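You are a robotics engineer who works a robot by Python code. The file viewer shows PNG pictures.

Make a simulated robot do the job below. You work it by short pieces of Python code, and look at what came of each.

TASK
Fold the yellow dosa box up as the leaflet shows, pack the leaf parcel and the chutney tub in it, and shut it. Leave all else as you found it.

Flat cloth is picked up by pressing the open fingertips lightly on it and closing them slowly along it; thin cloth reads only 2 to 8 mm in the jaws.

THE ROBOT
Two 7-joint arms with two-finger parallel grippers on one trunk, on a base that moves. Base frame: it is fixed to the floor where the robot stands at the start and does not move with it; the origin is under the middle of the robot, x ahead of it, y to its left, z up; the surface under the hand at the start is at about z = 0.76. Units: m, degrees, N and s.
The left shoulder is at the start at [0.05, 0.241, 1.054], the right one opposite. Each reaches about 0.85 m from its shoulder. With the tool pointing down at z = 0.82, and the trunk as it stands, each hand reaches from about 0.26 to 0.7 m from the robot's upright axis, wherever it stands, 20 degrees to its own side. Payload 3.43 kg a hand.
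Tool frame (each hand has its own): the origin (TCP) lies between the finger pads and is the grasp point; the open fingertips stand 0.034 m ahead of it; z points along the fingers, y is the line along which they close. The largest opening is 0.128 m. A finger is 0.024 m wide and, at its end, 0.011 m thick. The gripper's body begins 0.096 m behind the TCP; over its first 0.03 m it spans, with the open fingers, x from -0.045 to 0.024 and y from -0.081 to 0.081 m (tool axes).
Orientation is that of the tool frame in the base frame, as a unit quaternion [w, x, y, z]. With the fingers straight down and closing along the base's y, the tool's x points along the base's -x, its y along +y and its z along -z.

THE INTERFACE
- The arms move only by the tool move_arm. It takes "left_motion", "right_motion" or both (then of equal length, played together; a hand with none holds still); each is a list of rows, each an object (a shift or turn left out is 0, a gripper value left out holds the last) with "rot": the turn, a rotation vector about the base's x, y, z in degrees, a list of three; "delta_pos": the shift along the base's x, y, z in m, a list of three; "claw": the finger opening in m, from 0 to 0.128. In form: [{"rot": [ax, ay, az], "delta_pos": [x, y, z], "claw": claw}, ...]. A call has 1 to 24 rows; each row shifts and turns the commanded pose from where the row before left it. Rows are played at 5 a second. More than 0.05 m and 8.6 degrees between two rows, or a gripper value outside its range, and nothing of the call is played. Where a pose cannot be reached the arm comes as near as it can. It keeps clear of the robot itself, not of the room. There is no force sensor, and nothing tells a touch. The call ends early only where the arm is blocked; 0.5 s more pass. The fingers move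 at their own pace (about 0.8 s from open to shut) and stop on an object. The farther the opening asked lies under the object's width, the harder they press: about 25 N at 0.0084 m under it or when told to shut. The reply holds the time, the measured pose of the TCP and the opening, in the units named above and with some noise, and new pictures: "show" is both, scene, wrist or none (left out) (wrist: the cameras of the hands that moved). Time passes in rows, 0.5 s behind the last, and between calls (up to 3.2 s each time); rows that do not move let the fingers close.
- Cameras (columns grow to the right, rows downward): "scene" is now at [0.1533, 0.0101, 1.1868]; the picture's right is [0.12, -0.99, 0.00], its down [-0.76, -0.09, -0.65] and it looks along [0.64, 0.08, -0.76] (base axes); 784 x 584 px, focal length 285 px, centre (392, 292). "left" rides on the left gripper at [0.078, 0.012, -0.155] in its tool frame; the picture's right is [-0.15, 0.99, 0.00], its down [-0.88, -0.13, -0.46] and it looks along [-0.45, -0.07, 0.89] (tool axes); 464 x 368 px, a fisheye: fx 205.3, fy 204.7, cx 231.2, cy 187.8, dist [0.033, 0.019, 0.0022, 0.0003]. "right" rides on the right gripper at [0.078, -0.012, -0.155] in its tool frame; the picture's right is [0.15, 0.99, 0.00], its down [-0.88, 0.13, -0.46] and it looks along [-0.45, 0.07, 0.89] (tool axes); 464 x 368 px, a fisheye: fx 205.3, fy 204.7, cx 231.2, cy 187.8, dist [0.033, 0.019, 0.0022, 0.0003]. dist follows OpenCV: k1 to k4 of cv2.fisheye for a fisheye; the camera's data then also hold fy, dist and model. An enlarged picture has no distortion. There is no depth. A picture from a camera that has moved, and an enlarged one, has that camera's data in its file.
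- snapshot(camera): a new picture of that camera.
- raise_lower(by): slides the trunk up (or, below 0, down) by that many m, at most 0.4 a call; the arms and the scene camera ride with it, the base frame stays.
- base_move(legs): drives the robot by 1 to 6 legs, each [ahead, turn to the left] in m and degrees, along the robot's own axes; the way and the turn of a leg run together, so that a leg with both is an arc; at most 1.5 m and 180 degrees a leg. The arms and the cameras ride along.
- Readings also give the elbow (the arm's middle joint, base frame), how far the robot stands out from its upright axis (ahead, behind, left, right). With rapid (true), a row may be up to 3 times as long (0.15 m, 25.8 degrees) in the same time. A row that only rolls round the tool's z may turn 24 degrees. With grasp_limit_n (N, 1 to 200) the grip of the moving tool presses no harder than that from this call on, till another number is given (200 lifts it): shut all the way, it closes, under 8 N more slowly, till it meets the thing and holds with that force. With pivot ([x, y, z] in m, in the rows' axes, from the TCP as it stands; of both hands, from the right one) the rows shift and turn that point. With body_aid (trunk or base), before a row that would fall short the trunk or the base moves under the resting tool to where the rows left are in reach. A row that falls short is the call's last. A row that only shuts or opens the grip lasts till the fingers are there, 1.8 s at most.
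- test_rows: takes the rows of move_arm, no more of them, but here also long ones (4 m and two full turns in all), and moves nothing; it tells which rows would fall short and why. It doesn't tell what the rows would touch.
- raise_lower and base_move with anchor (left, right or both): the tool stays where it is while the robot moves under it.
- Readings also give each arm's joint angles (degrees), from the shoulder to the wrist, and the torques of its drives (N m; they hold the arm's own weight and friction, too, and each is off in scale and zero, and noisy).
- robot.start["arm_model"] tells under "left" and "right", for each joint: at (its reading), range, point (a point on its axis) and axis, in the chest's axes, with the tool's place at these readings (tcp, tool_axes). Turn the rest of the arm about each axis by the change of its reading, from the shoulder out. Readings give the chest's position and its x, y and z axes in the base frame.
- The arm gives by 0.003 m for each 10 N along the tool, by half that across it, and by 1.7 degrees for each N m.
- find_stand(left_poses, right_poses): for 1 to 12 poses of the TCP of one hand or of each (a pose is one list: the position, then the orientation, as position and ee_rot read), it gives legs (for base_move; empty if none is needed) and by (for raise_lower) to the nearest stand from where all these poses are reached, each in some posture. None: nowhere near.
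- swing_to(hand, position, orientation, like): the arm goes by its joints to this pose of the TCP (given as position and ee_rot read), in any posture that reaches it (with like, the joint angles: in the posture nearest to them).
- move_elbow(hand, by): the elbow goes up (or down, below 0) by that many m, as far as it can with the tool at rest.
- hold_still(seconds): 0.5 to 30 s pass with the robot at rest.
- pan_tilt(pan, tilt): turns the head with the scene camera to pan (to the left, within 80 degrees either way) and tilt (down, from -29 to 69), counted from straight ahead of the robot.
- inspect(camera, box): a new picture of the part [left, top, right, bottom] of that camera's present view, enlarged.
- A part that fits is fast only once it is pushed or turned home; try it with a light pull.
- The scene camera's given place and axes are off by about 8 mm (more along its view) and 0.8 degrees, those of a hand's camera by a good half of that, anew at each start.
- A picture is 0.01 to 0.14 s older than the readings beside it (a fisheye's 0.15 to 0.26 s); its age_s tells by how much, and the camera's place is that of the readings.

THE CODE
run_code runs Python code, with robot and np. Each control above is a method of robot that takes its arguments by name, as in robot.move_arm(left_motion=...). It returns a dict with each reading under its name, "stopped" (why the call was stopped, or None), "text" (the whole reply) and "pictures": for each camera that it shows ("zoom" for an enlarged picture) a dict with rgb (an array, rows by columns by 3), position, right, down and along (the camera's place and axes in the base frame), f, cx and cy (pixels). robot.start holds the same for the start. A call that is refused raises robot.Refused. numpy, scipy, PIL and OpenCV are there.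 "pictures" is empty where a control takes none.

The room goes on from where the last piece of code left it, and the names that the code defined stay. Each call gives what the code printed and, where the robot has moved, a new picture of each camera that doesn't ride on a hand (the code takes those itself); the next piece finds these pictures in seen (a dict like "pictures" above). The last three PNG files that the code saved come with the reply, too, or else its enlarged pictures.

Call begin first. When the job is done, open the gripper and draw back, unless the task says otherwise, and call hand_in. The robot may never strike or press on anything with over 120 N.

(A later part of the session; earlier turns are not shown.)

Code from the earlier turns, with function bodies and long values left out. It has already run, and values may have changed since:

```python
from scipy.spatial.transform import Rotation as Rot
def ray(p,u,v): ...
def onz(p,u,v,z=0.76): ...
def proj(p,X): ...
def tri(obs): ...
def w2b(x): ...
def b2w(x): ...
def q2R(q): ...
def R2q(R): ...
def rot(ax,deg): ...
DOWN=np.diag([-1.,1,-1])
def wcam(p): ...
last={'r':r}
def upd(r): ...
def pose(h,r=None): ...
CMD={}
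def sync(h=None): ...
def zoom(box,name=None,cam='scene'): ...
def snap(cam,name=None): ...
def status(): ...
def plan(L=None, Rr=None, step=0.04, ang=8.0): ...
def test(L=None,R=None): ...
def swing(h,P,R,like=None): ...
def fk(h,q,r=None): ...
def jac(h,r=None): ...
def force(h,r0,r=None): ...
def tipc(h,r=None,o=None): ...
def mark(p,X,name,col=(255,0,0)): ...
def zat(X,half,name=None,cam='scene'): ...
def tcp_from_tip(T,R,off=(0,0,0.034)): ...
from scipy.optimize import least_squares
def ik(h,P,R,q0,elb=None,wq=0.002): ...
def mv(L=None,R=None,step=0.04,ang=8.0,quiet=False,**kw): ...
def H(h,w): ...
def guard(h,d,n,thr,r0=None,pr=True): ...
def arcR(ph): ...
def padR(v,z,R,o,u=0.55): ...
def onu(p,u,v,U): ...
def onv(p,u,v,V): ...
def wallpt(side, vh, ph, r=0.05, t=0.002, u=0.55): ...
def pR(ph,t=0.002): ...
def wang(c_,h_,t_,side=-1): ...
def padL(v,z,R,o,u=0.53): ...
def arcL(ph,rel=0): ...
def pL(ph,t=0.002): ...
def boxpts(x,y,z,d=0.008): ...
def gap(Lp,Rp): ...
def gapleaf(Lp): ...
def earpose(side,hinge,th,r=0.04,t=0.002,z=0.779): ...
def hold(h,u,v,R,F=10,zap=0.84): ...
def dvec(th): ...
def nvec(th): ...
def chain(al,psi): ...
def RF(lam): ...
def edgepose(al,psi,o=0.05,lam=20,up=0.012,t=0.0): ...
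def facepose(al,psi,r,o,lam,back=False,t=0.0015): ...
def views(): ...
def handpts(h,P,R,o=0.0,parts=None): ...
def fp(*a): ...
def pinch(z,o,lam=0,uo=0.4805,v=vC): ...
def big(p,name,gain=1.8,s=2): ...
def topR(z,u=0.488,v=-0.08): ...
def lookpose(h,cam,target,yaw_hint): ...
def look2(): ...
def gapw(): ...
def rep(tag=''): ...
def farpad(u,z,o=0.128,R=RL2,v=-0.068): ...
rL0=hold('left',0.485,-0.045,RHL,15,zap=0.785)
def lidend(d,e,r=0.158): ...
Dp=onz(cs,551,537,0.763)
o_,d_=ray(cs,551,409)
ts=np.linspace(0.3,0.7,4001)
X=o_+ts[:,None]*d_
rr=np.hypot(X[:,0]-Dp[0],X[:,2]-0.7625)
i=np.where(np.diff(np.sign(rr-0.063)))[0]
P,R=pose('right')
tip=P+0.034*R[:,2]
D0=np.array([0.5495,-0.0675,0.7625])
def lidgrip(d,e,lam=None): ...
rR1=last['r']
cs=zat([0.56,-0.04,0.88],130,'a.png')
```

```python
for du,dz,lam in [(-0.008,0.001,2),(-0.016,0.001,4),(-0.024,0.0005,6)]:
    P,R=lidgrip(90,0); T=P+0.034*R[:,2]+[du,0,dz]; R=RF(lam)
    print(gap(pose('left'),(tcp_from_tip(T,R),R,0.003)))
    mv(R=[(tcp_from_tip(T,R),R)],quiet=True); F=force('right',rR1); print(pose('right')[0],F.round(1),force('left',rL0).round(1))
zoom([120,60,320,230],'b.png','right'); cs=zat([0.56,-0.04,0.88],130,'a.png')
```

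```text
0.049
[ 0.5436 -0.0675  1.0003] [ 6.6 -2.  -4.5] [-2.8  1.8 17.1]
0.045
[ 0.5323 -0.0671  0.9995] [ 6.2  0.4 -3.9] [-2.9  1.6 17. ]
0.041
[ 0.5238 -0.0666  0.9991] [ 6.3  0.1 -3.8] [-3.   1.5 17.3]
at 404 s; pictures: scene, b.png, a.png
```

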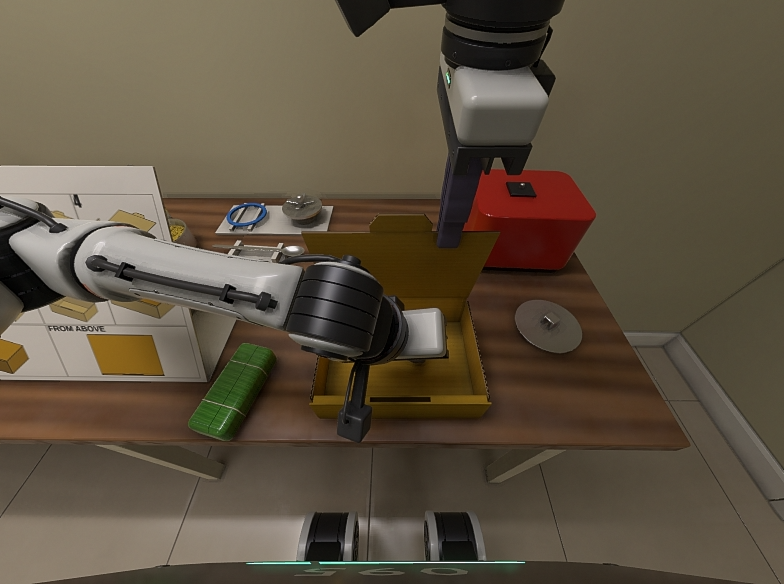

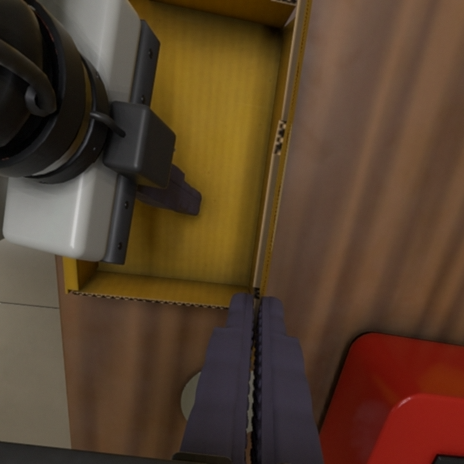

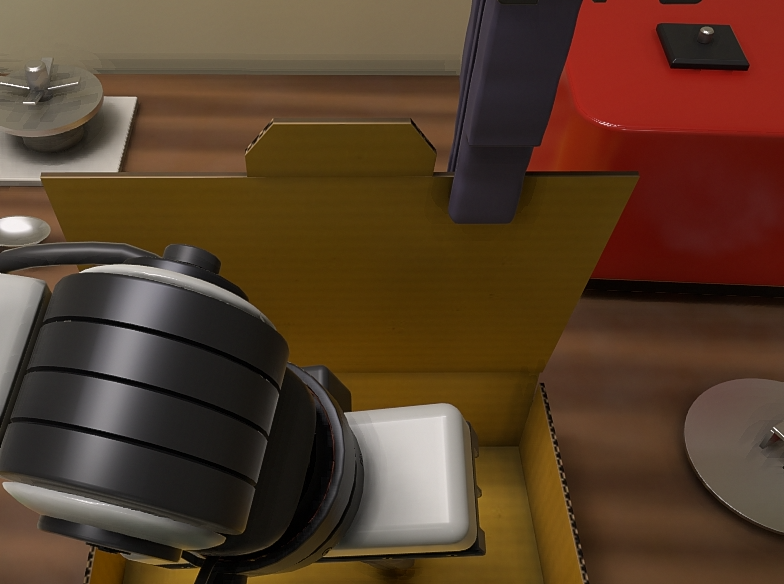

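```python
for du,dz,lam in [(-0.032,-0.0002,9),(-0.040,-0.0015,12)]:
    P,R=lidgrip(90,0); T=P+0.034*R[:,2]+[du,0,dz]; R=RF(lam)
    print(gap(pose('left'),(tcp_from_tip(T,R),R,0.003)))
    mv(R=[(tcp_from_tip(T,R),R)],quiet=True); F=force('right',rR1); print(pose('right')[0],F.round(1),force('left',rL0).round(1))
c1=zat([0.55,-0.12,0.82],50,'a.png')
mv(R=[lidgrip(d,e) for d,e in [(86,12),(78,14),(68,17),(60,18)]],quiet=True,step=0.015)
mv(R=[(None,None,0.06)],quiet=True)
mv(R=[(CMD['right'][0]+[0,0,0.03],None)])
zoom([120,60,320,230],'b.png','right'); cs=zat([0.56,-0.04,0.88],130,'c.png')
```

```text
0.038
[ 0.5155 -0.0679  0.9982] [ 6.1  0.5 -4.3] [-2.6  1.1 16.6]
0.034
[ 0.5069 -0.0661  0.9953] [ 6.8  1.  -4.7] [-2.4  1.  16.3]
left P [ 0.4728 -0.0349  0.7975] err [-1.1369 -0.3991  8.5254] z [ 0.33 -0.32 -0.89] y [ 0.11  0.95 -0.3 ] open 0.0 J [82.1, 21.2, -93.4, 125.3, 56.1, -76.4, 104.3] elb [0.45 0.34 1.01]
right P [ 0.6177 -0.0671  1.0201] err [0.2077 0.3857 1.3755] z [-0.2   0.   -0.98] y [ 0.98  0.   -0.2 ] open 0.0598 J [113.7, 6.2, -96.8, 49.0, -60.7, 110.6, -44.0] elb [ 0.45 -0.25  1.18]
stopped None t 408.8 chest [0.1066 0.0005 1.0568]
at 409 s; pictures: scene, a.png, b.png, c.png
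```

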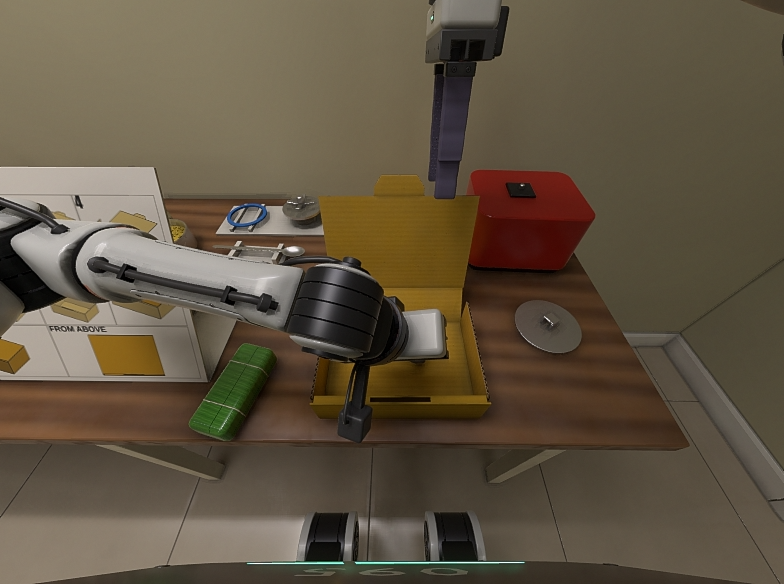

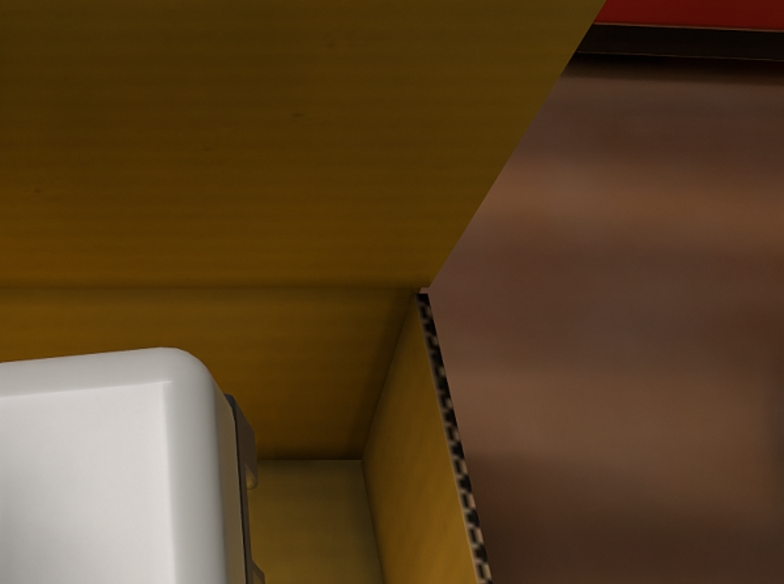

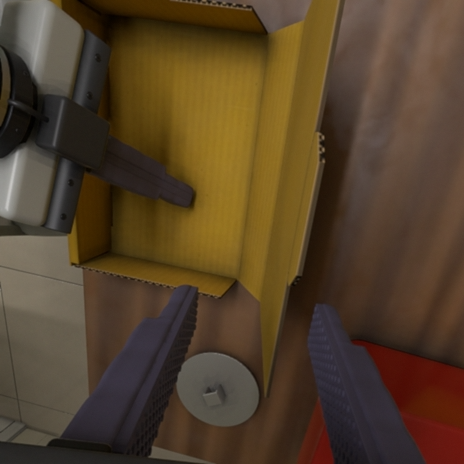

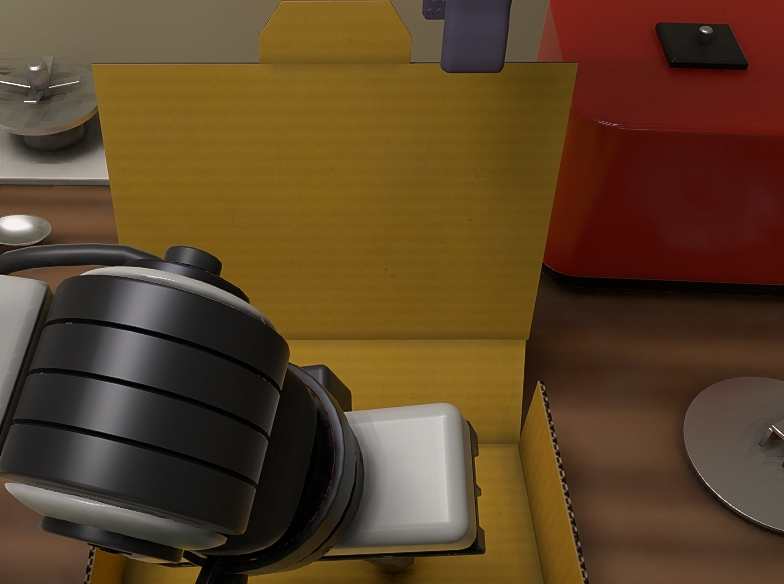

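```python
wz=zoom([120,60,320,230],None,'right')
print(tri([(wz,268,398),(cs,577,62)]), tri([(wz,261,302),(cs,528,339)]), tri([(wz,292,285),(cs,411,63)]))
for U in (0.615,0.625,0.635): print(U,onu(cs,577,62,U),onu(cs,92,63,U),onu(cs,411,63,U),onu(cs,259,63,U))
def tongpose(F,ta,s=0.027,vt=-0.012,tilt=0):
    a=np.radians(ta); t=np.array([np.cos(a),0,np.sin(a)]); z=np.array([0,1.,0]); y=np.cross(z,t)
    R=np.c_[t,y,z]; R=rot(y,-tilt)@R
    T=np.array([F[0],vt,F[1]])+s*t
    return tcp_from_tip(T,R),R
q=np.array(last['r']['right_joint angles'])
for ta in (75,110,150,180,215):
    P,R=tongpose((0.625 if ta==75 else 0.59,0.97),ta); s_=ik('right',P,R,np.array([75,30,-80,80,-70,50,-50.-ta+75])); print(ta,P,s_,gap(pose('left'),(P,R,0.003)))
```

```text
(array([ 0.6208, -0.126 ,  0.9734]), array([0.0037, 0.0037])) (array([ 0.584 , -0.1268,  0.8183]), array([0.0033, 0.0033])) (array([ 0.6219, -0.0506,  0.9717]), array([0.0049, 0.0049]))
0.615 [ 0.615  -0.1211  0.9747] [0.615  0.1009 0.9744] [ 0.615  -0.0451  0.9742] [0.615  0.0245 0.9743]
0.625 [ 0.625  -0.1245  0.9686] [0.625  0.1038 0.9684] [ 0.625  -0.0464  0.9682] [0.625  0.0252 0.9683]
0.635 [ 0.635  -0.1279  0.9625] [0.635  0.1066 0.9623] [ 0.635  -0.0477  0.9621] [0.635  0.0259 0.9622]
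75 [ 0.632  -0.046   0.9961] (array([ 58.2,  39.5, -51.1,  83.7, -34.7,  58.2, -59.5]), np.float64(0.0), np.float64(0.0), array([ 0.37, -0.43,  0.94])) 0.102
110 [ 0.5808 -0.046   0.9954] (array([ 53.5,  46.8, -50.7,  97.9, -33.7,  51.4, -93. ]), np.float64(0.0), np.float64(0.0), array([ 0.34, -0.46,  0.93])) 0.072
150 [ 0.5666 -0.046   0.9835] (array([  50.8,   48.5,  -50.6,  101. ,  -33.4,   49.8, -134.5]), np.float64(0.0), np.float64(0.0), array([ 0.33, -0.46,  0.93])) 0.06
180 [ 0.563 -0.046  0.97 ] (array([  48.8,   48.7,  -50.6,  101.3,  -33.4,   49.7, -166.4]), np.float64(0.0), np.float64(0.0), array([ 0.33, -0.46,  0.92])) 0.054
215 [ 0.5679 -0.046   0.9545] (array([  27.7,    1. ,    6.5,  102.4,  -89.9,   96.5, -171.5]), np.float64(0.0081), np.float64(4.2), array([ 0.32, -0.25,  0.79])) 0.054
at 409 s; pictures: 815_zoom.png
```

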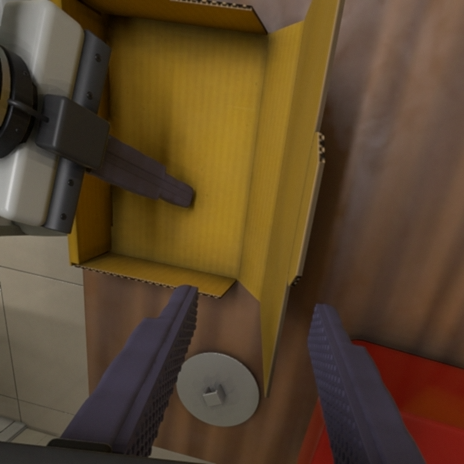

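```python
for ez in (1.0,1.06,1.12):
  q=np.array([85,40,-80,84,-70,58,-50.])
  for ta in (75,150,205):
    P,R=tongpose((0.625 if ta==75 else 0.60,0.97),ta)
    def f(qq):
        p,r_,pts,_=fk('right',qq); return list((p-P)*100)+list(Rot.from_matrix(r_@R.T).as_rotvec()*20)+[(pts[3][2]-ez)*20]
    q=least_squares(f,q).x; print(ez,ta,q.round(0),fk('right',q)[2][3].round(2))
P,R=tongpose((0.625,0.97),75)
test(R=[([0.6,-0.12,1.06],None),(P+[0,-0.07,0.03],R),(P,R),tongpose((0.6,0.975),110),tongpose((0.6,0.975),150),tongpose((0.6,0.975),180),tongpose((0.6,0.975),205)])
```

```text
1.0 75 [ 75.  45. -78.  84. -11.  53. -75.] [ 0.38 -0.45  1.  ]
1.0 150 [  72.   53.  -80.   98.   -8.   46. -153.] [ 0.35 -0.48  1.  ]
1.0 205 [  73.   53.  -85.   97.   -4.   46. -215.] [ 0.35 -0.48  1.  ]
1.06 75 [  92.   45. -104.   84.   12.   53.  -91.] [ 0.39 -0.45  1.06]
1.06 150 [  92.   53. -107.   98.   14.   46. -171.] [ 0.36 -0.48  1.06]
1.06 205 [  93.   51. -112.   97.   18.   47. -232.] [ 0.36 -0.47  1.06]
1.12 75 [ 107.   39. -130.   84.   35.   58. -105.] [ 0.4  -0.43  1.12]
1.12 150 [ 110.   46. -131.   98.   35.   52. -186.] [ 0.37 -0.46  1.12]
1.12 205 [ 109.   44. -136.   97.   40.   54. -248.] [ 0.38 -0.45  1.12]
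every row is in reach
at 409 s; pictures: scene
```

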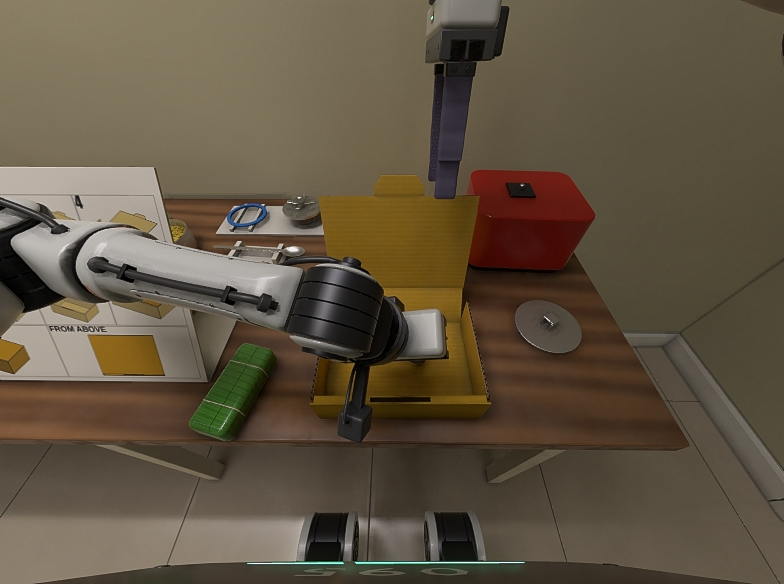

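```python
def tongpose(F,ta,s=0.027,vt=-0.012,tilt=0):
    a=np.radians(ta); t=np.array([np.cos(a),0,np.sin(a)]); z=np.array([0,1.,0]); y=np.cross(z,-t)
    R=np.c_[-t,y,z]
    T=np.array([F[0],vt,F[1]])+s*t
    return tcp_from_tip(T,R),R
Ra=rot('x',55)@RF(0)
Pa=np.array([0.57,-0.17,1.04])
mv(R=[(CMD['right'][0]+[-0.01,-0.01,0.02],None),(Pa,Ra,0.03)])
mv(R=[(Pa,Ra@rot('z',90)),(Pa,Ra@rot('z',178))])
F0=(0.625,0.9685)
P,R=tongpose(F0,75,s=0.028)
mv(R=[(P+[0,-0.10,0.02],R),(P+[0,-0.05,0.003],R)])
wz=zoom([150,90,310,250],'b.png','right'); cs=zat([0.62,-0.05,0.97],60,'a.png')
```

```text
left P [ 0.4728 -0.0349  0.7975] err [-1.1369 -0.3991  8.5254] z [ 0.33 -0.32 -0.89] y [ 0.11  0.95 -0.3 ] open 0.0 J [82.3, 21.2, -93.2, 125.4, 56.5, -76.5, 104.3] elb [0.45 0.34 1.01]
right P [ 0.57   -0.1688  1.0404] err [0.0207 1.2144 0.4   ] z [ 0.    0.82 -0.58] y [ 1. -0. -0.] open 0.03 J [102.2, 61.5, -84.5, 93.7, -37.7, 73.7, -56.5] elb [ 0.32 -0.5   1.09]
stopped None t 411.7 chest [0.1073 0.0006 1.0549]
left P [ 0.4729 -0.035   0.7975] err [-1.0094 -0.4604  8.5254] z [ 0.33 -0.32 -0.89] y [ 0.11  0.95 -0.3 ] open 0.0 J [82.2, 21.2, -93.2, 125.4, 56.4, -76.4, 104.3] elb [0.45 0.34 1.01]
right P [ 0.5696 -0.1696  1.0407] err [-0.4417  0.4168  0.7   ] z [ 0.    0.82 -0.57] y [-1.   -0.02 -0.03] open 0.03 J [125.1, 59.5, -115.9, 93.6, -23.1, 67.7, 110.4] elb [ 0.3  -0.5   1.15]
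stopped None t 416.8 chest [ 0.1073 -0.0004  1.0565]
left P [ 0.473  -0.035   0.7975] err [-0.9764 -0.5548  8.5254] z [ 0.33 -0.32 -0.89] y [ 0.11  0.95 -0.3 ] open 0.0 J [81.5, 21.2, -94.0, 125.1, 55.2, -76.0, 104.4] elb [0.45 0.33 1.02]
right P [ 0.6328 -0.0957  0.9988] err [0.5559 0.2706 0.2541] z [-0.  1. -0.] y [-0.97 -0.    0.26] open 0.03 J [92.1, 49.6, -104.9, 81.2, 11.0, 60.1, 89.9] elb [ 0.37 -0.46  1.06]
stopped None t 418.6 chest [ 0.1069 -0.0001  1.0624]
at 419 s; pictures: scene, b.png, a.png
```

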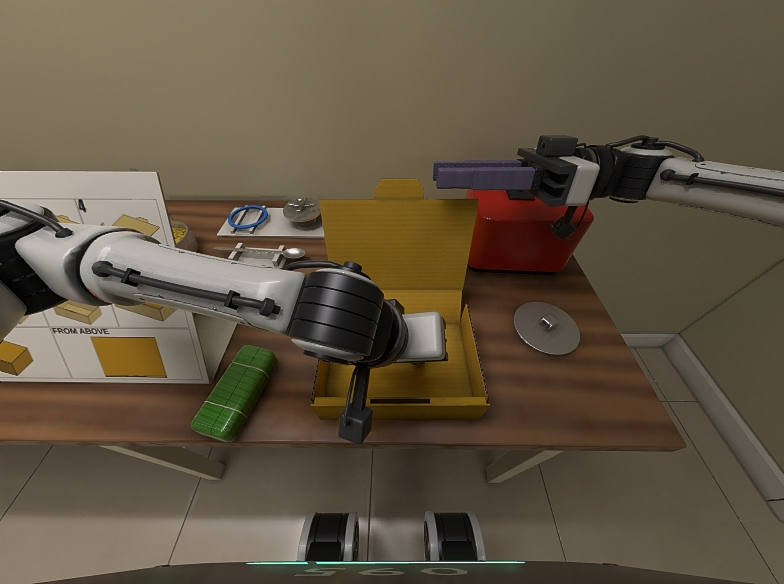

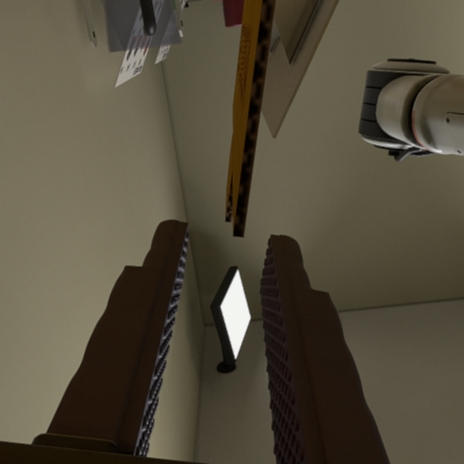

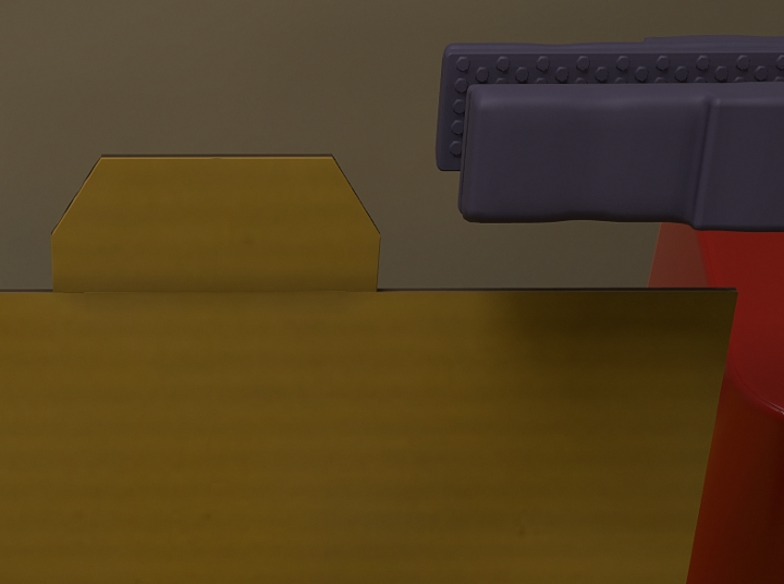

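```python
F0=np.array([0.6245,0.9668]); F1=np.array([0.5975,0.9735])
mv(R=[tongpose(F0,75,s=0.0275,vt=-0.04),tongpose(F0,75,s=0.0275,vt=-0.008)],quiet=True)
mv(R=[(None,None,0.0)],quiet=True); print(last['r']['right_opening'])
rR1=last['r']
mv(R=[tongpose(F1,84,s=0.0275,vt=-0.008)],quiet=True,step=0.01)
mv(R=[tongpose(F1,a,s=0.0275,vt=-0.008) for a in range(92,175,8)])
wz=zoom([150,90,310,250],'b.png','right'); cs=zat([0.59,-0.05,0.97],60,'a.png')
```

```text
0.002
left P [ 0.4731 -0.035   0.7975] err [-0.882  -0.5218  8.5254] z [ 0.33 -0.32 -0.89] y [ 0.11  0.95 -0.3 ] open 0.0 J [81.3, 21.2, -94.2, 125.0, 54.9, -75.8, 104.4] elb [0.45 0.34 1.02]
right P [ 0.5706 -0.0409  0.9772] err [ 0.3207  1.0885 -0.1273] z [ 0.  1. -0.] y [-0.14  0.   -0.99] open 0.002 J [70.8, 53.4, -80.4, 99.9, -8.2, 44.0, 2.7] elb [ 0.35 -0.48  1.  ]
stopped None t 424.2 chest [0.1074 0.001  1.0653]
at 424 s; pictures: scene, b.png, a.png
```

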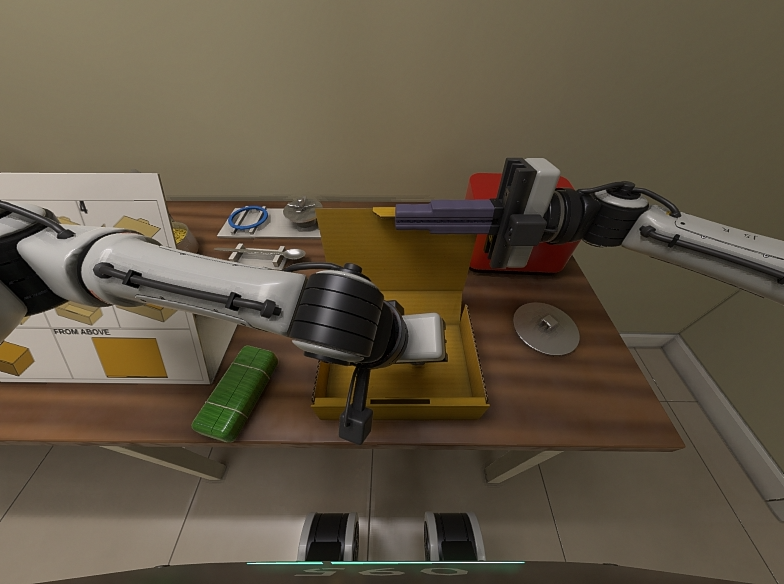

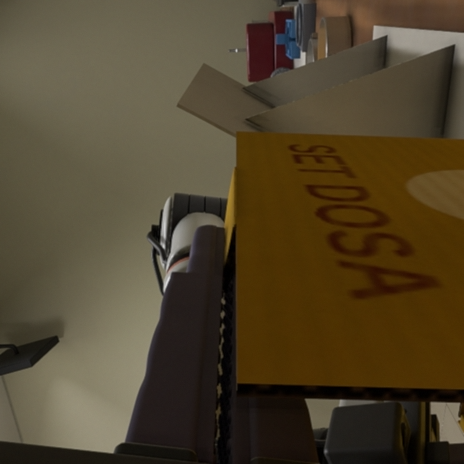

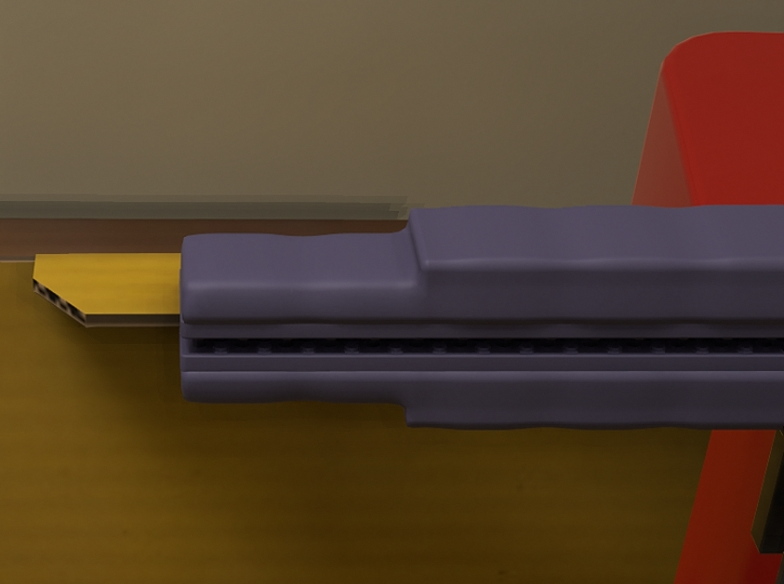

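```python
for a in (180,188,196,204,212):
    mv(R=[tongpose(F1,a,s=0.0275,vt=-0.008)],quiet=True); print(a,last['r']['right_opening'],force('right',rR1).round(1),last['r']['right_joint torques'][6])
wz=zoom([150,90,330,270],'b.png','right')
mv(R=[tongpose(F1,a,s=0.0275,vt=-0.008) for a in (204,196,188,180,172)],quiet=True)
mv(R=[tongpose(F0,157,s=0.0275,vt=-0.008)],quiet=True,step=0.01)
mv(R=[(None,None,0.014)],quiet=True)
mv(R=[(CMD['right'][0]+[0,-0.05,0],None),(CMD['right'][0]+[-0.01,-0.14,0],None,0.05)])
wz=zoom([130,70,330,270],'c.png','right'); cs=zat([0.60,-0.02,0.95],90,'a.png')
```

```text
180 0.002 [-0.5 -2.   0.1] -0.12
188 0.002 [-0.9 -2.6 -0.4] -0.17
196 0.002 [-0.7 -2.3 -0.5] -0.17
204 0.002 [-0.5 -2.2 -0.3] -0.06
212 0.0019 [-1.  -2.8 -0.1] -0.15
left P [ 0.4732 -0.035   0.7975] err [-0.7876 -0.4887  8.5254] z [ 0.33 -0.32 -0.89] y [ 0.11  0.95 -0.3 ] open 0.0 J [81.2, 21.2, -94.3, 125.0, 54.8, -75.8, 104.4] elb [0.45 0.34 1.02]
right P [ 0.5897 -0.1811  0.9788] err [0.502  0.9241 1.2549] z [ 0.  1. -0.] y [-0.39 -0.   -0.92] open 0.05 J [72.7, 63.7, -81.7, 85.8, -4.1, 68.0, 14.6] elb [ 0.31 -0.51  1.03]
stopped None t 431.4 chest [0.1076 0.0001 1.0652]
at 431 s; pictures: scene, b.png, c.png, a.png
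```

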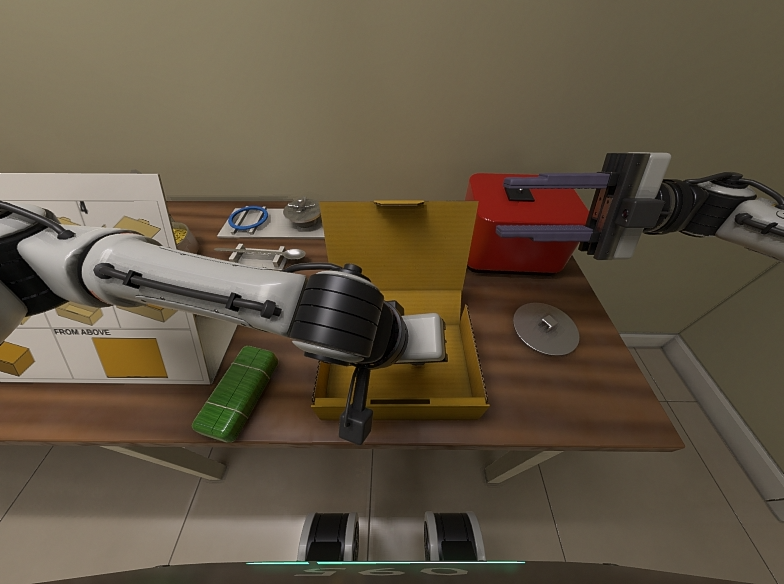

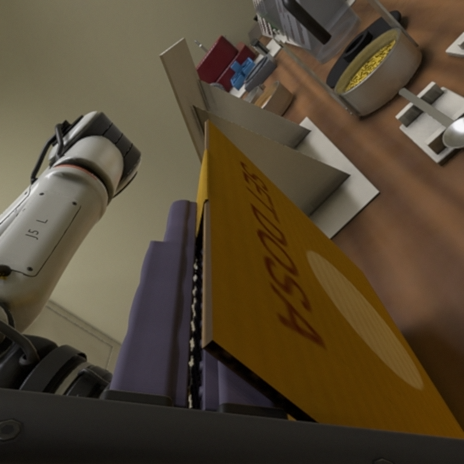

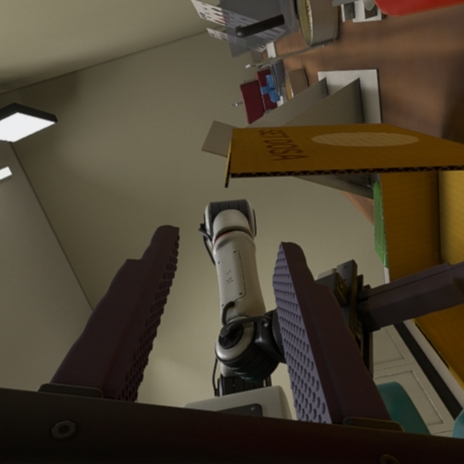

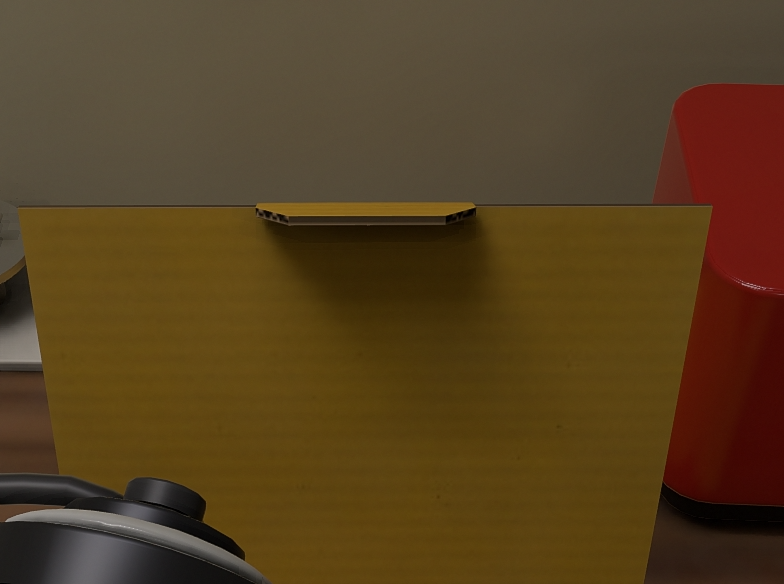

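```python
Rr=CMD['right'][1]; Pr=np.array([0.52,-0.22,1.0])
mv(R=[(Pr,Rr)],quiet=True)
mv(R=[(Pr,Rr@rot('z',-60)),(Pr,rot('x',90)@RF(0)),([0.50,-0.24,0.95],rot('x',40)@DOWN)],quiet=True)
mv(R=[([0.50,-0.25,0.93],DOWN)],quiet=True)
mv(L=[(CMD['left'][0]+[0,0,0.02],None),(CMD['left'][0]+[-0.005,0.01,0.11],None),([0.45,0.06,0.91],DOWN,0.1)])
cs=zat([0.44,0.17,0.78],90,'a.png'); wl=snap('left'); wl=zat([0.43,0.21,0.78],70,'b.png','left')
```

```text
left P [0.4501 0.0612 0.9098] err [ 0.0682  1.193  -0.2   ] z [-0.01  0.   -1.  ] y [0. 1. 0.] open 0.1006 J [93.4, 25.8, -80.0, 117.5, 98.4, -98.6, 92.6] elb [0.44 0.36 1.1 ]
right P [ 0.5007 -0.2486  0.9303] err [0.6987 1.4181 0.3   ] z [-0.  0. -1.] y [0. 1. 0.] open 0.05 J [87.8, 56.8, -69.8, 116.7, -82.5, 106.7, -119.0] elb [ 0.34 -0.49  1.07]
stopped None t 442.1 chest [ 0.1078 -0.0003  1.0761]
at 442 s; pictures: scene, a.png, b.png
```

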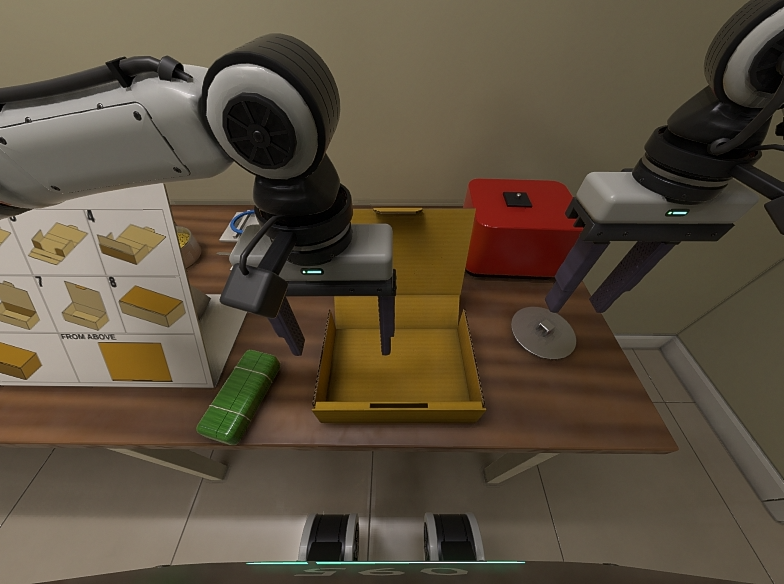

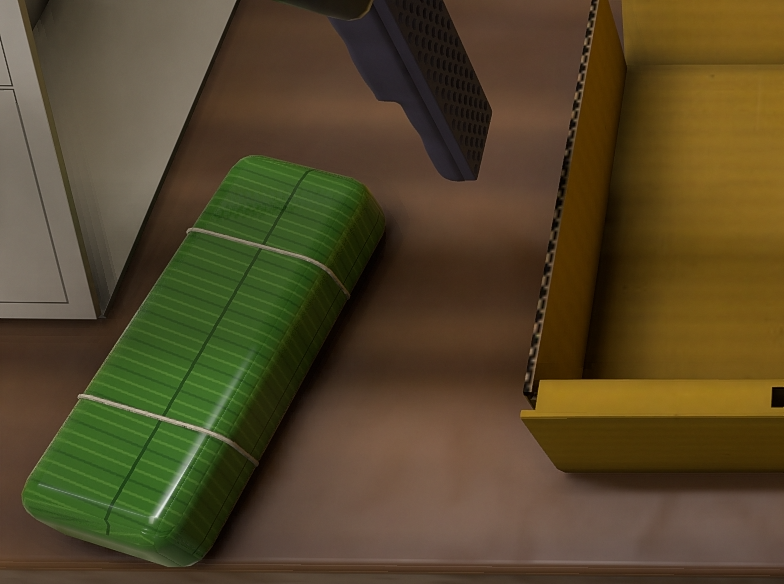

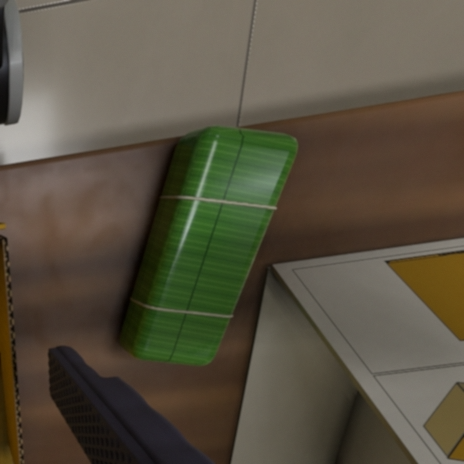

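```python
a1=tri([(cs,163,418),(wl,223,201)]); a2=tri([(cs,262,246),(wl,187,312)]); print(a1,a2)
for z in (0.79,0.795):
    A=onz(cs,163,418,z);B=onz(cs,262,246,z); print(z,A,B,(A+B)/2,np.degrees(np.arctan2((B-A)[1],(B-A)[0])), onz(cs,108,520,z-0.003),onz(cs,308,170,z-0.003),onz(cs,79,396,z-0.005),onz(cs,258,464,0.765))
print('leaflet corner',onz(cs,102,318,0.761))
print('box',onz(cs,627,66,0.763),onz(cs,562,472,0.7605),onz(cs,539,380,0.8255))
```

```text
(array([0.3933, 0.2289, 0.7904]), array([0.0026, 0.0026])) (array([0.4477, 0.209 , 0.8027]), array([0.0023, 0.0023]))
0.79 [0.3939 0.232  0.79  ] [0.4539 0.2182 0.79  ] [0.4239 0.2251 0.79  ] -12.965586650830392 [0.3637 0.2396 0.787 ] [0.4857 0.2119 0.787 ] [0.4027 0.2657 0.785 ] [0.3865 0.2079 0.765 ]
0.795 [0.3923 0.2292 0.795 ] [0.4516 0.2156 0.795 ] [0.4219 0.2224 0.795 ] -12.965586650830359 [0.3625 0.2368 0.792 ] [0.4831 0.2094 0.792 ] [0.4011 0.2625 0.79  ] [0.3865 0.2079 0.765 ]
leaflet corner [0.439  0.2837 0.761 ]
box [0.5471 0.1022 0.763 ] [0.3849 0.1049 0.7605] [0.3938 0.101  0.8255]
at 442 s; pictures: none, as the robot has not moved
```

```python
r=upd(robot.base_move(legs=[[-0.11,0]])); sync(); status()
RP=rot('z',-13)@rot('y',-22)@DOWN
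PG=np.array([0.424,0.219,0.766])   # fingertip centre
g=(tcp_from_tip(PG+[0.004,-0.001,0.004],RP),RP,0.08)
print(gapleaf(g),handpts('left',*g)[:,2].min(),ik('left',g[0],RP,np.array(last['r']['left_joint angles'])))
pre=(g[0]-0.07*RP[:,2],RP,0.08); print(gapleaf(pre))
mv(L=[([0.36,0.17,0.90],RP,0.08),pre])
wl=zoom([140,80,330,250],'b.png','left'); cs=zat([0.43,0.22,0.79],70,'a.png')
```

```text
left P [0.3403 0.0608 0.9099] err [0. 0. 0.] z [-0. -0. -1.] y [ 0.  1. -0.] open 0.1006 J [93.5, 25.7, -80.0, 117.5, 98.3, -98.6, 92.7] elb [0.34 0.36 1.1 ]
right P [ 0.3917 -0.2487  0.9305] err [0. 0. 0.] z [-0.  0. -1.] y [0. 1. 0.] open 0.05 J [87.8, 56.9, -69.8, 116.7, -82.5, 106.7, -119.0] elb [ 0.23 -0.49  1.07]
stopped None t 443.5 chest [-0.0008  0.0012  1.0779]
0.003 0.7655047208790091 (array([ 81.4,  63.7, -93.3, 131.7,  60.8, -72.4,  59.5]), np.float64(0.0), np.float64(0.0), array([0.2 , 0.51, 1.05]))
0.049
left P [0.3911 0.226  0.8672] err [ 1.0562 -0.8023  0.7729] z [ 0.36 -0.08 -0.93] y [0.23 0.97 0.  ] open 0.0806 J [83.9, 67.4, -80.1, 137.7, 73.0, -82.9, 57.5] elb [0.19 0.52 1.06]
right P [ 0.3914 -0.2487  0.9303] err [-0.3162 -0.0048 -0.2   ] z [-0.  0. -1.] y [0. 1. 0.] open 0.05 J [87.6, 56.5, -68.7, 116.4, -82.2, 107.6, -118.8] elb [ 0.23 -0.49  1.07]
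stopped None t 445.9 chest [-0.0018  0.      1.072 ]
at 446 s; pictures: scene, b.png, a.png
```

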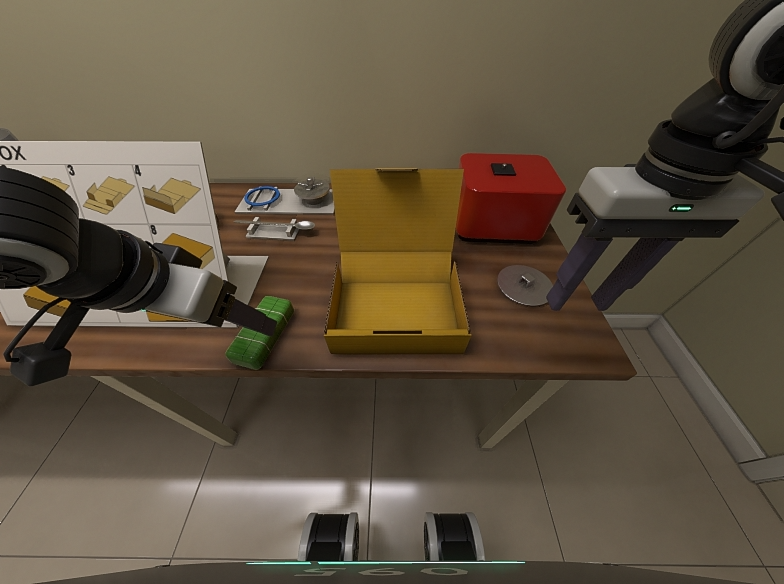

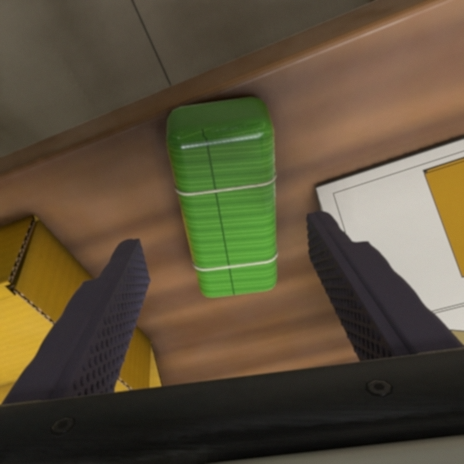

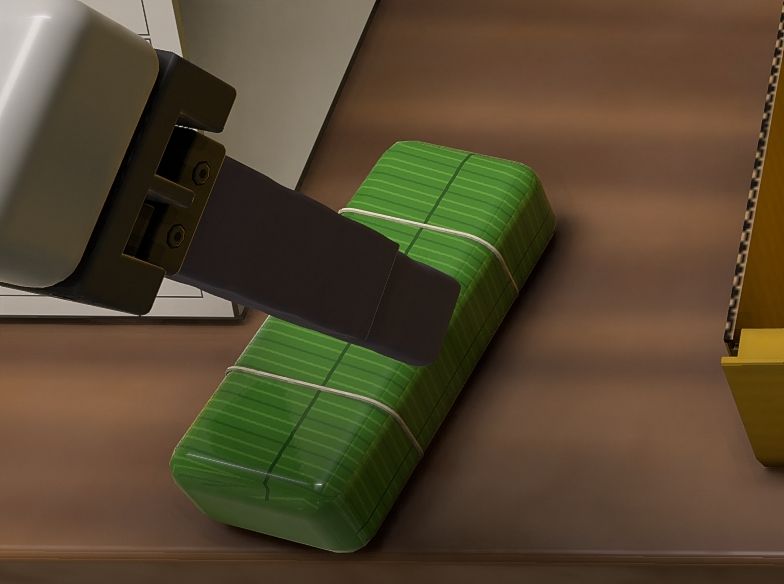

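```python
A=onz(wl,175,192,0.783);B=onz(wl,276,180,0.783);A2=onz(wl,193,267,0.783);B2=onz(wl,277,256,0.783); print(A,B,np.linalg.norm(A-B),(A+B+A2+B2)/4,np.linalg.norm(A2-B2))
g=(tcp_from_tip([0.422,0.2185,0.771],RP),RP,0.072); print(gapleaf(g))
mv(L=[(g[0]-0.04*RP[:,2],RP,0.072)],quiet=True); rL0=last['r']
mv(L=[g],step=0.01); print(force('left',rL0))
wl=zoom([140,80,330,250],'b.png','left')
```

```text
[0.3947 0.2029 0.783 ] [0.4092 0.2567 0.783 ] 0.055659996616772366 [0.4304 0.2225 0.783 ] 0.055094796346380745
0.009
left P [0.412  0.2212 0.8023] err [ 2.4509 -0.1475 -0.2243] z [ 0.37 -0.08 -0.93] y [0.23 0.97 0.  ] open 0.0722 J [79.0, 64.6, -84.7, 133.3, 65.0, -77.6, 57.5] elb [0.2  0.51 1.02]
right P [ 0.3913 -0.2487  0.9304] err [-0.4436  0.0566 -0.1   ] z [-0.  0. -1.] y [0. 1. 0.] open 0.05 J [90.8, 55.8, -68.6, 115.1, -79.7, 109.4, -118.6] elb [ 0.24 -0.49  1.06]
stopped None t 448.1 chest [-0.0017  0.0017  1.0521]
[ 0.0852  0.0618 -0.5281]
at 448 s; pictures: scene, b.png
```

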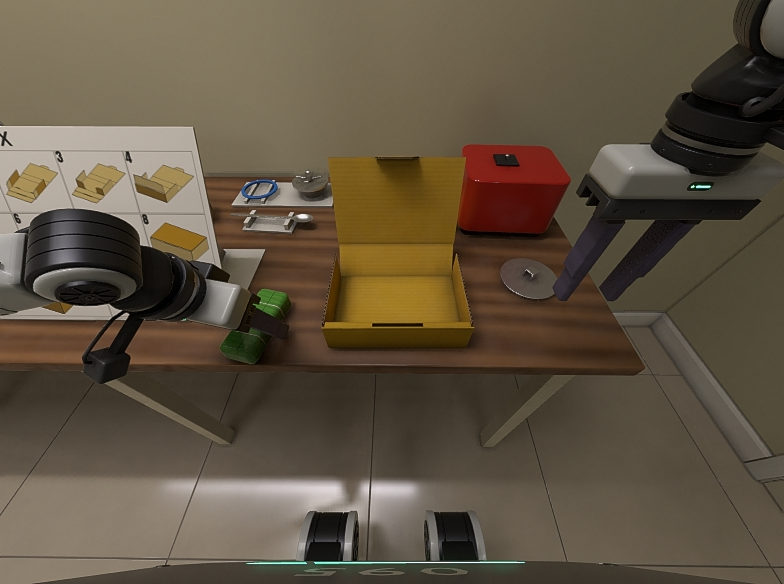

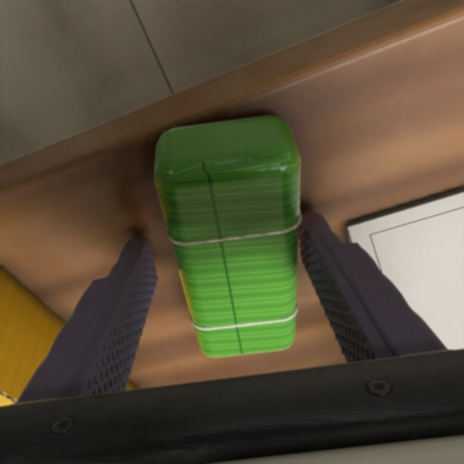

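```python
mv(L=[(None,None,0.0)],grasp_limit_n=10); 
mv(L=[(CMD['left'][0]+[-0.01,-0.004,0.03],None),(CMD['left'][0]+[-0.02,-0.03,0.10],None)],step=0.015)
print(force('left',rL0))
wl=zoom([140,80,330,250],'b.png','left'); cs=zat([0.46,0.0,0.79],100,'a.png')
```

```text
left P [0.4124 0.2213 0.8021] err [ 2.8284 -0.0153 -0.4243] z [ 0.37 -0.08 -0.93] y [0.23 0.97 0.  ] open 0.0558 J [79.0, 64.6, -84.7, 133.3, 64.9, -77.6, 57.5] elb [0.2  0.51 1.02]
right P [ 0.3914 -0.2486  0.9303] err [-0.3492  0.0896 -0.2   ] z [-0.  0. -1.] y [0. 1. 0.] open 0.05 J [90.8, 55.8, -68.6, 115.1, -79.7, 109.4, -118.6] elb [ 0.24 -0.49  1.06]
stopped None t 449.6 chest [-0.0016  0.0018  1.0521]
left P [0.3909 0.192  0.9033] err [1.323  0.627  0.7757] z [ 0.36 -0.08 -0.93] y [ 0.23  0.97 -0.  ] open 0.0558 J [94.1, 58.4, -76.5, 135.2, 83.9, -90.7, 63.3] elb [0.23 0.5  1.06]
right P [ 0.3915 -0.2489  0.9302] err [-0.2501 -0.1935 -0.3   ] z [-0.  0. -1.] y [0. 1. 0.] open 0.05 J [91.4, 55.6, -68.3, 114.7, -79.2, 110.1, -118.5] elb [ 0.24 -0.49  1.06]
stopped None t 451.9 chest [-0.0015  0.0011  1.0466]
[-0.0638 -0.4705 -1.1479]
at 452 s; pictures: scene, b.png, a.png
```

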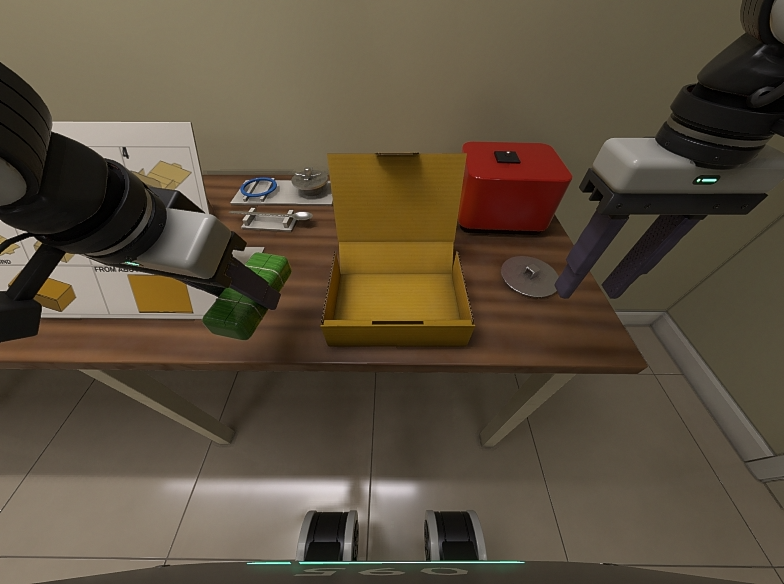

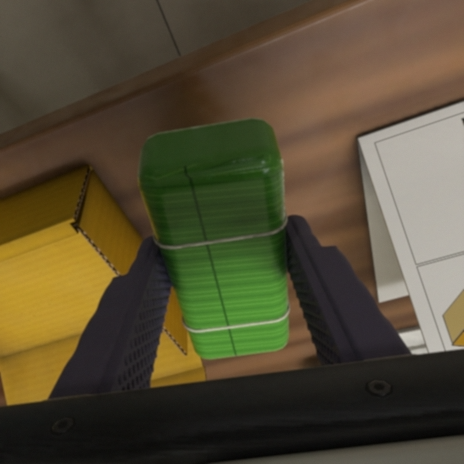

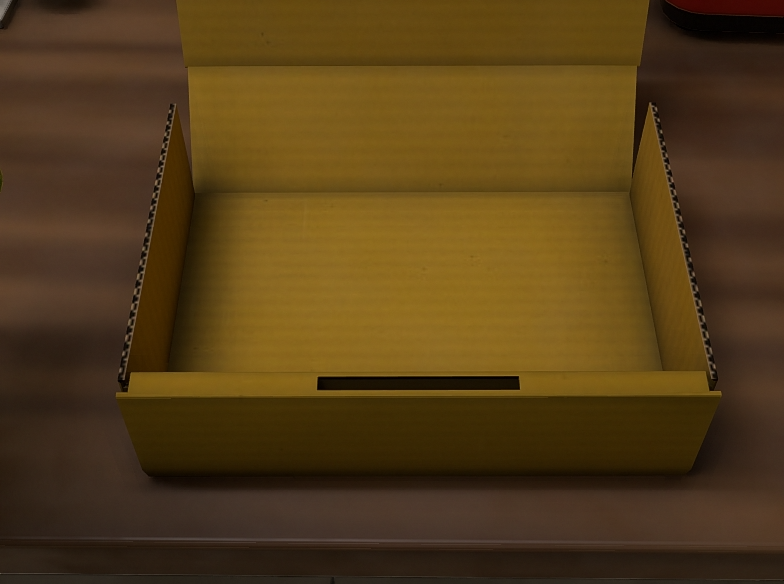

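```python
print(onz(cs,194,193,0.763),onz(cs,630,191,0.763),onz(cs,130,372,0.8255),onz(cs,706,371,0.8255))
RP2=rot('z',-77)@RP
def pp(z,u=0.472,v=0.018): return tcp_from_tip([u,v,z],RP2),RP2
mv(L=[([0.42,0.08,0.91],rot('z',-35)@RP),pp(0.87),pp(0.845)],step=0.03)
wl=zoom([110,50,350,270],'b.png','left'); cs=zat([0.46,0.0,0.79],100,'a.png')
```

```text
[0.5483 0.1028 0.763 ] [ 0.5492 -0.121   0.763 ] [0.3949 0.1012 0.8255] [ 0.3948 -0.1189  0.8255]
left P [0.472  0.0314 0.8769] err [-0.0385  0.6154  0.3757] z [ 0.   -0.37 -0.93] y [1. 0. 0.] open 0.0558 J [85.6, 29.5, -76.7, 94.9, 96.2, -81.3, -24.9] elb [0.33 0.38 1.04]
right P [ 0.3914 -0.2486  0.9304] err [-0.3492  0.0896 -0.1   ] z [-0.  0. -1.] y [0. 1. 0.] open 0.05 J [90.6, 55.9, -68.7, 115.2, -79.9, 109.3, -118.6] elb [ 0.24 -0.49  1.06]
stopped None t 454.8 chest [-0.0018  0.0015  1.0543]
at 455 s; pictures: scene, b.png, a.png
```

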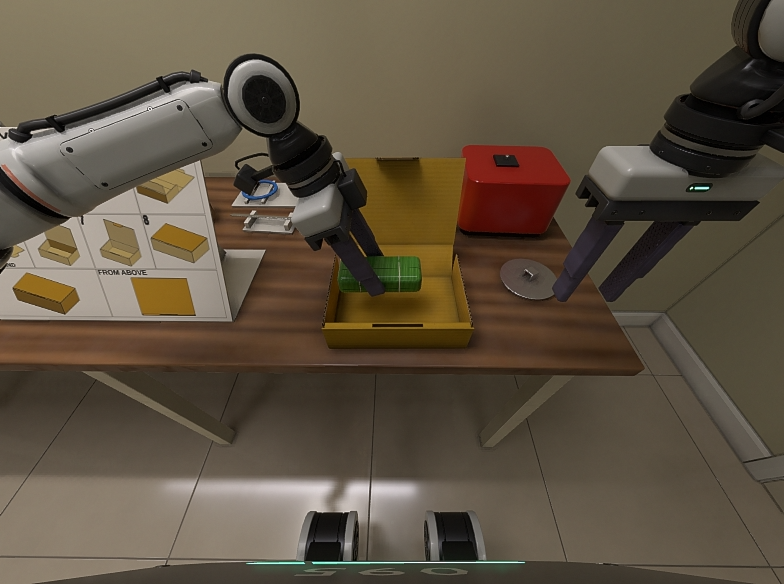

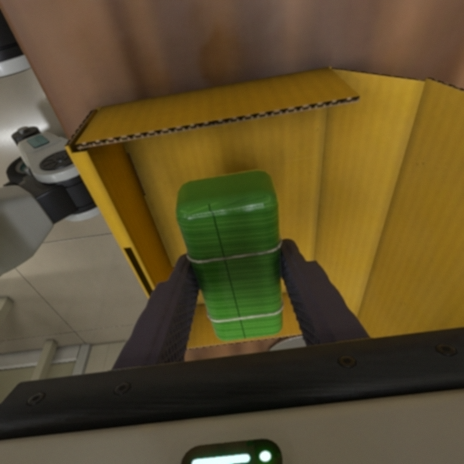

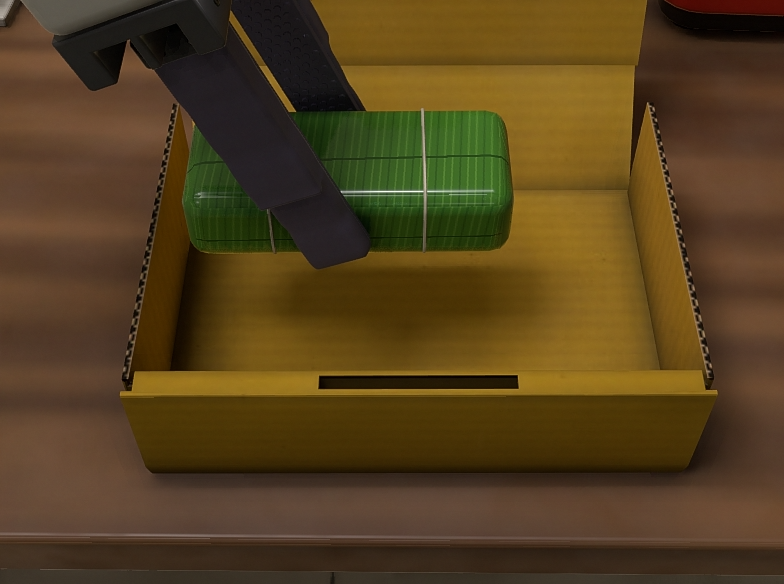

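```python
A=onz(cs,183,195,0.856);B=onz(cs,514,200,0.856);print(A,B)
dv=0.094-A[1]; print(dv)
vv=0.018+np.clip(dv,-0.01,0.008)
mv(L=[pp(0.82,v=vv),pp(0.783,v=vv)],step=0.012,quiet=True); rL0=last['r']
guard('left',[0,0,-0.002],8,2.0)
mv(L=[(None,None,0.072),(None,None,0.072)],grasp_limit_n=200,quiet=True)
mv(L=[(CMD['left'][0]+[0,0.01,0.05],None),(CMD['left'][0]+[-0.02,0.02,0.12],None),([0.40,0.10,0.94],DOWN,0.09)],step=0.02)
cs=zat([0.46,0.0,0.79],100,'a.png')
```

```text
[0.4591 0.0853 0.856 ] [ 0.456  -0.0479  0.856 ]
0.008730809799440922
left [0.4741 0.0375 0.8132] [ 2.1 -1.2  0.7] [0.2 0.3 0.7]
left [0.4736 0.0386 0.8112] [ 1.6 -0.1  0.7] [-0.1  0.1  0.2]
left [0.475  0.0399 0.81  ] [3.  1.2 1.5] [ 0.1  0.1 -0.2]
left [0.4764 0.0384 0.8081] [ 4.4 -0.3  1.6] [ 0.1  0.  -0. ]
left [0.4745 0.0395 0.8061] [2.5 0.7 1.6] [0.1 0.1 1.9]
left [0.4747 0.0394 0.806 ] [2.7 0.7 3.5] [0.  0.5 4.9]
left P [0.4023 0.0992 0.9425] err [ 2.3402 -0.8486  2.5   ] z [-0.  0. -1.] y [-0.  1.  0.] open 0.09 J [103.0, 30.7, -82.9, 105.9, 104.6, -100.1, 77.3] elb [0.32 0.39 1.12]
right P [ 0.3914 -0.2487  0.9302] err [-0.3162 -0.0048 -0.3   ] z [-0.  0. -1.] y [0. 1. 0.] open 0.05 J [90.3, 56.0, -68.8, 115.4, -80.2, 109.0, -118.7] elb [ 0.23 -0.49  1.06]
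stopped None t 465.0 chest [-0.0011  0.0016  1.0563]
at 465 s; pictures: scene, a.png
```

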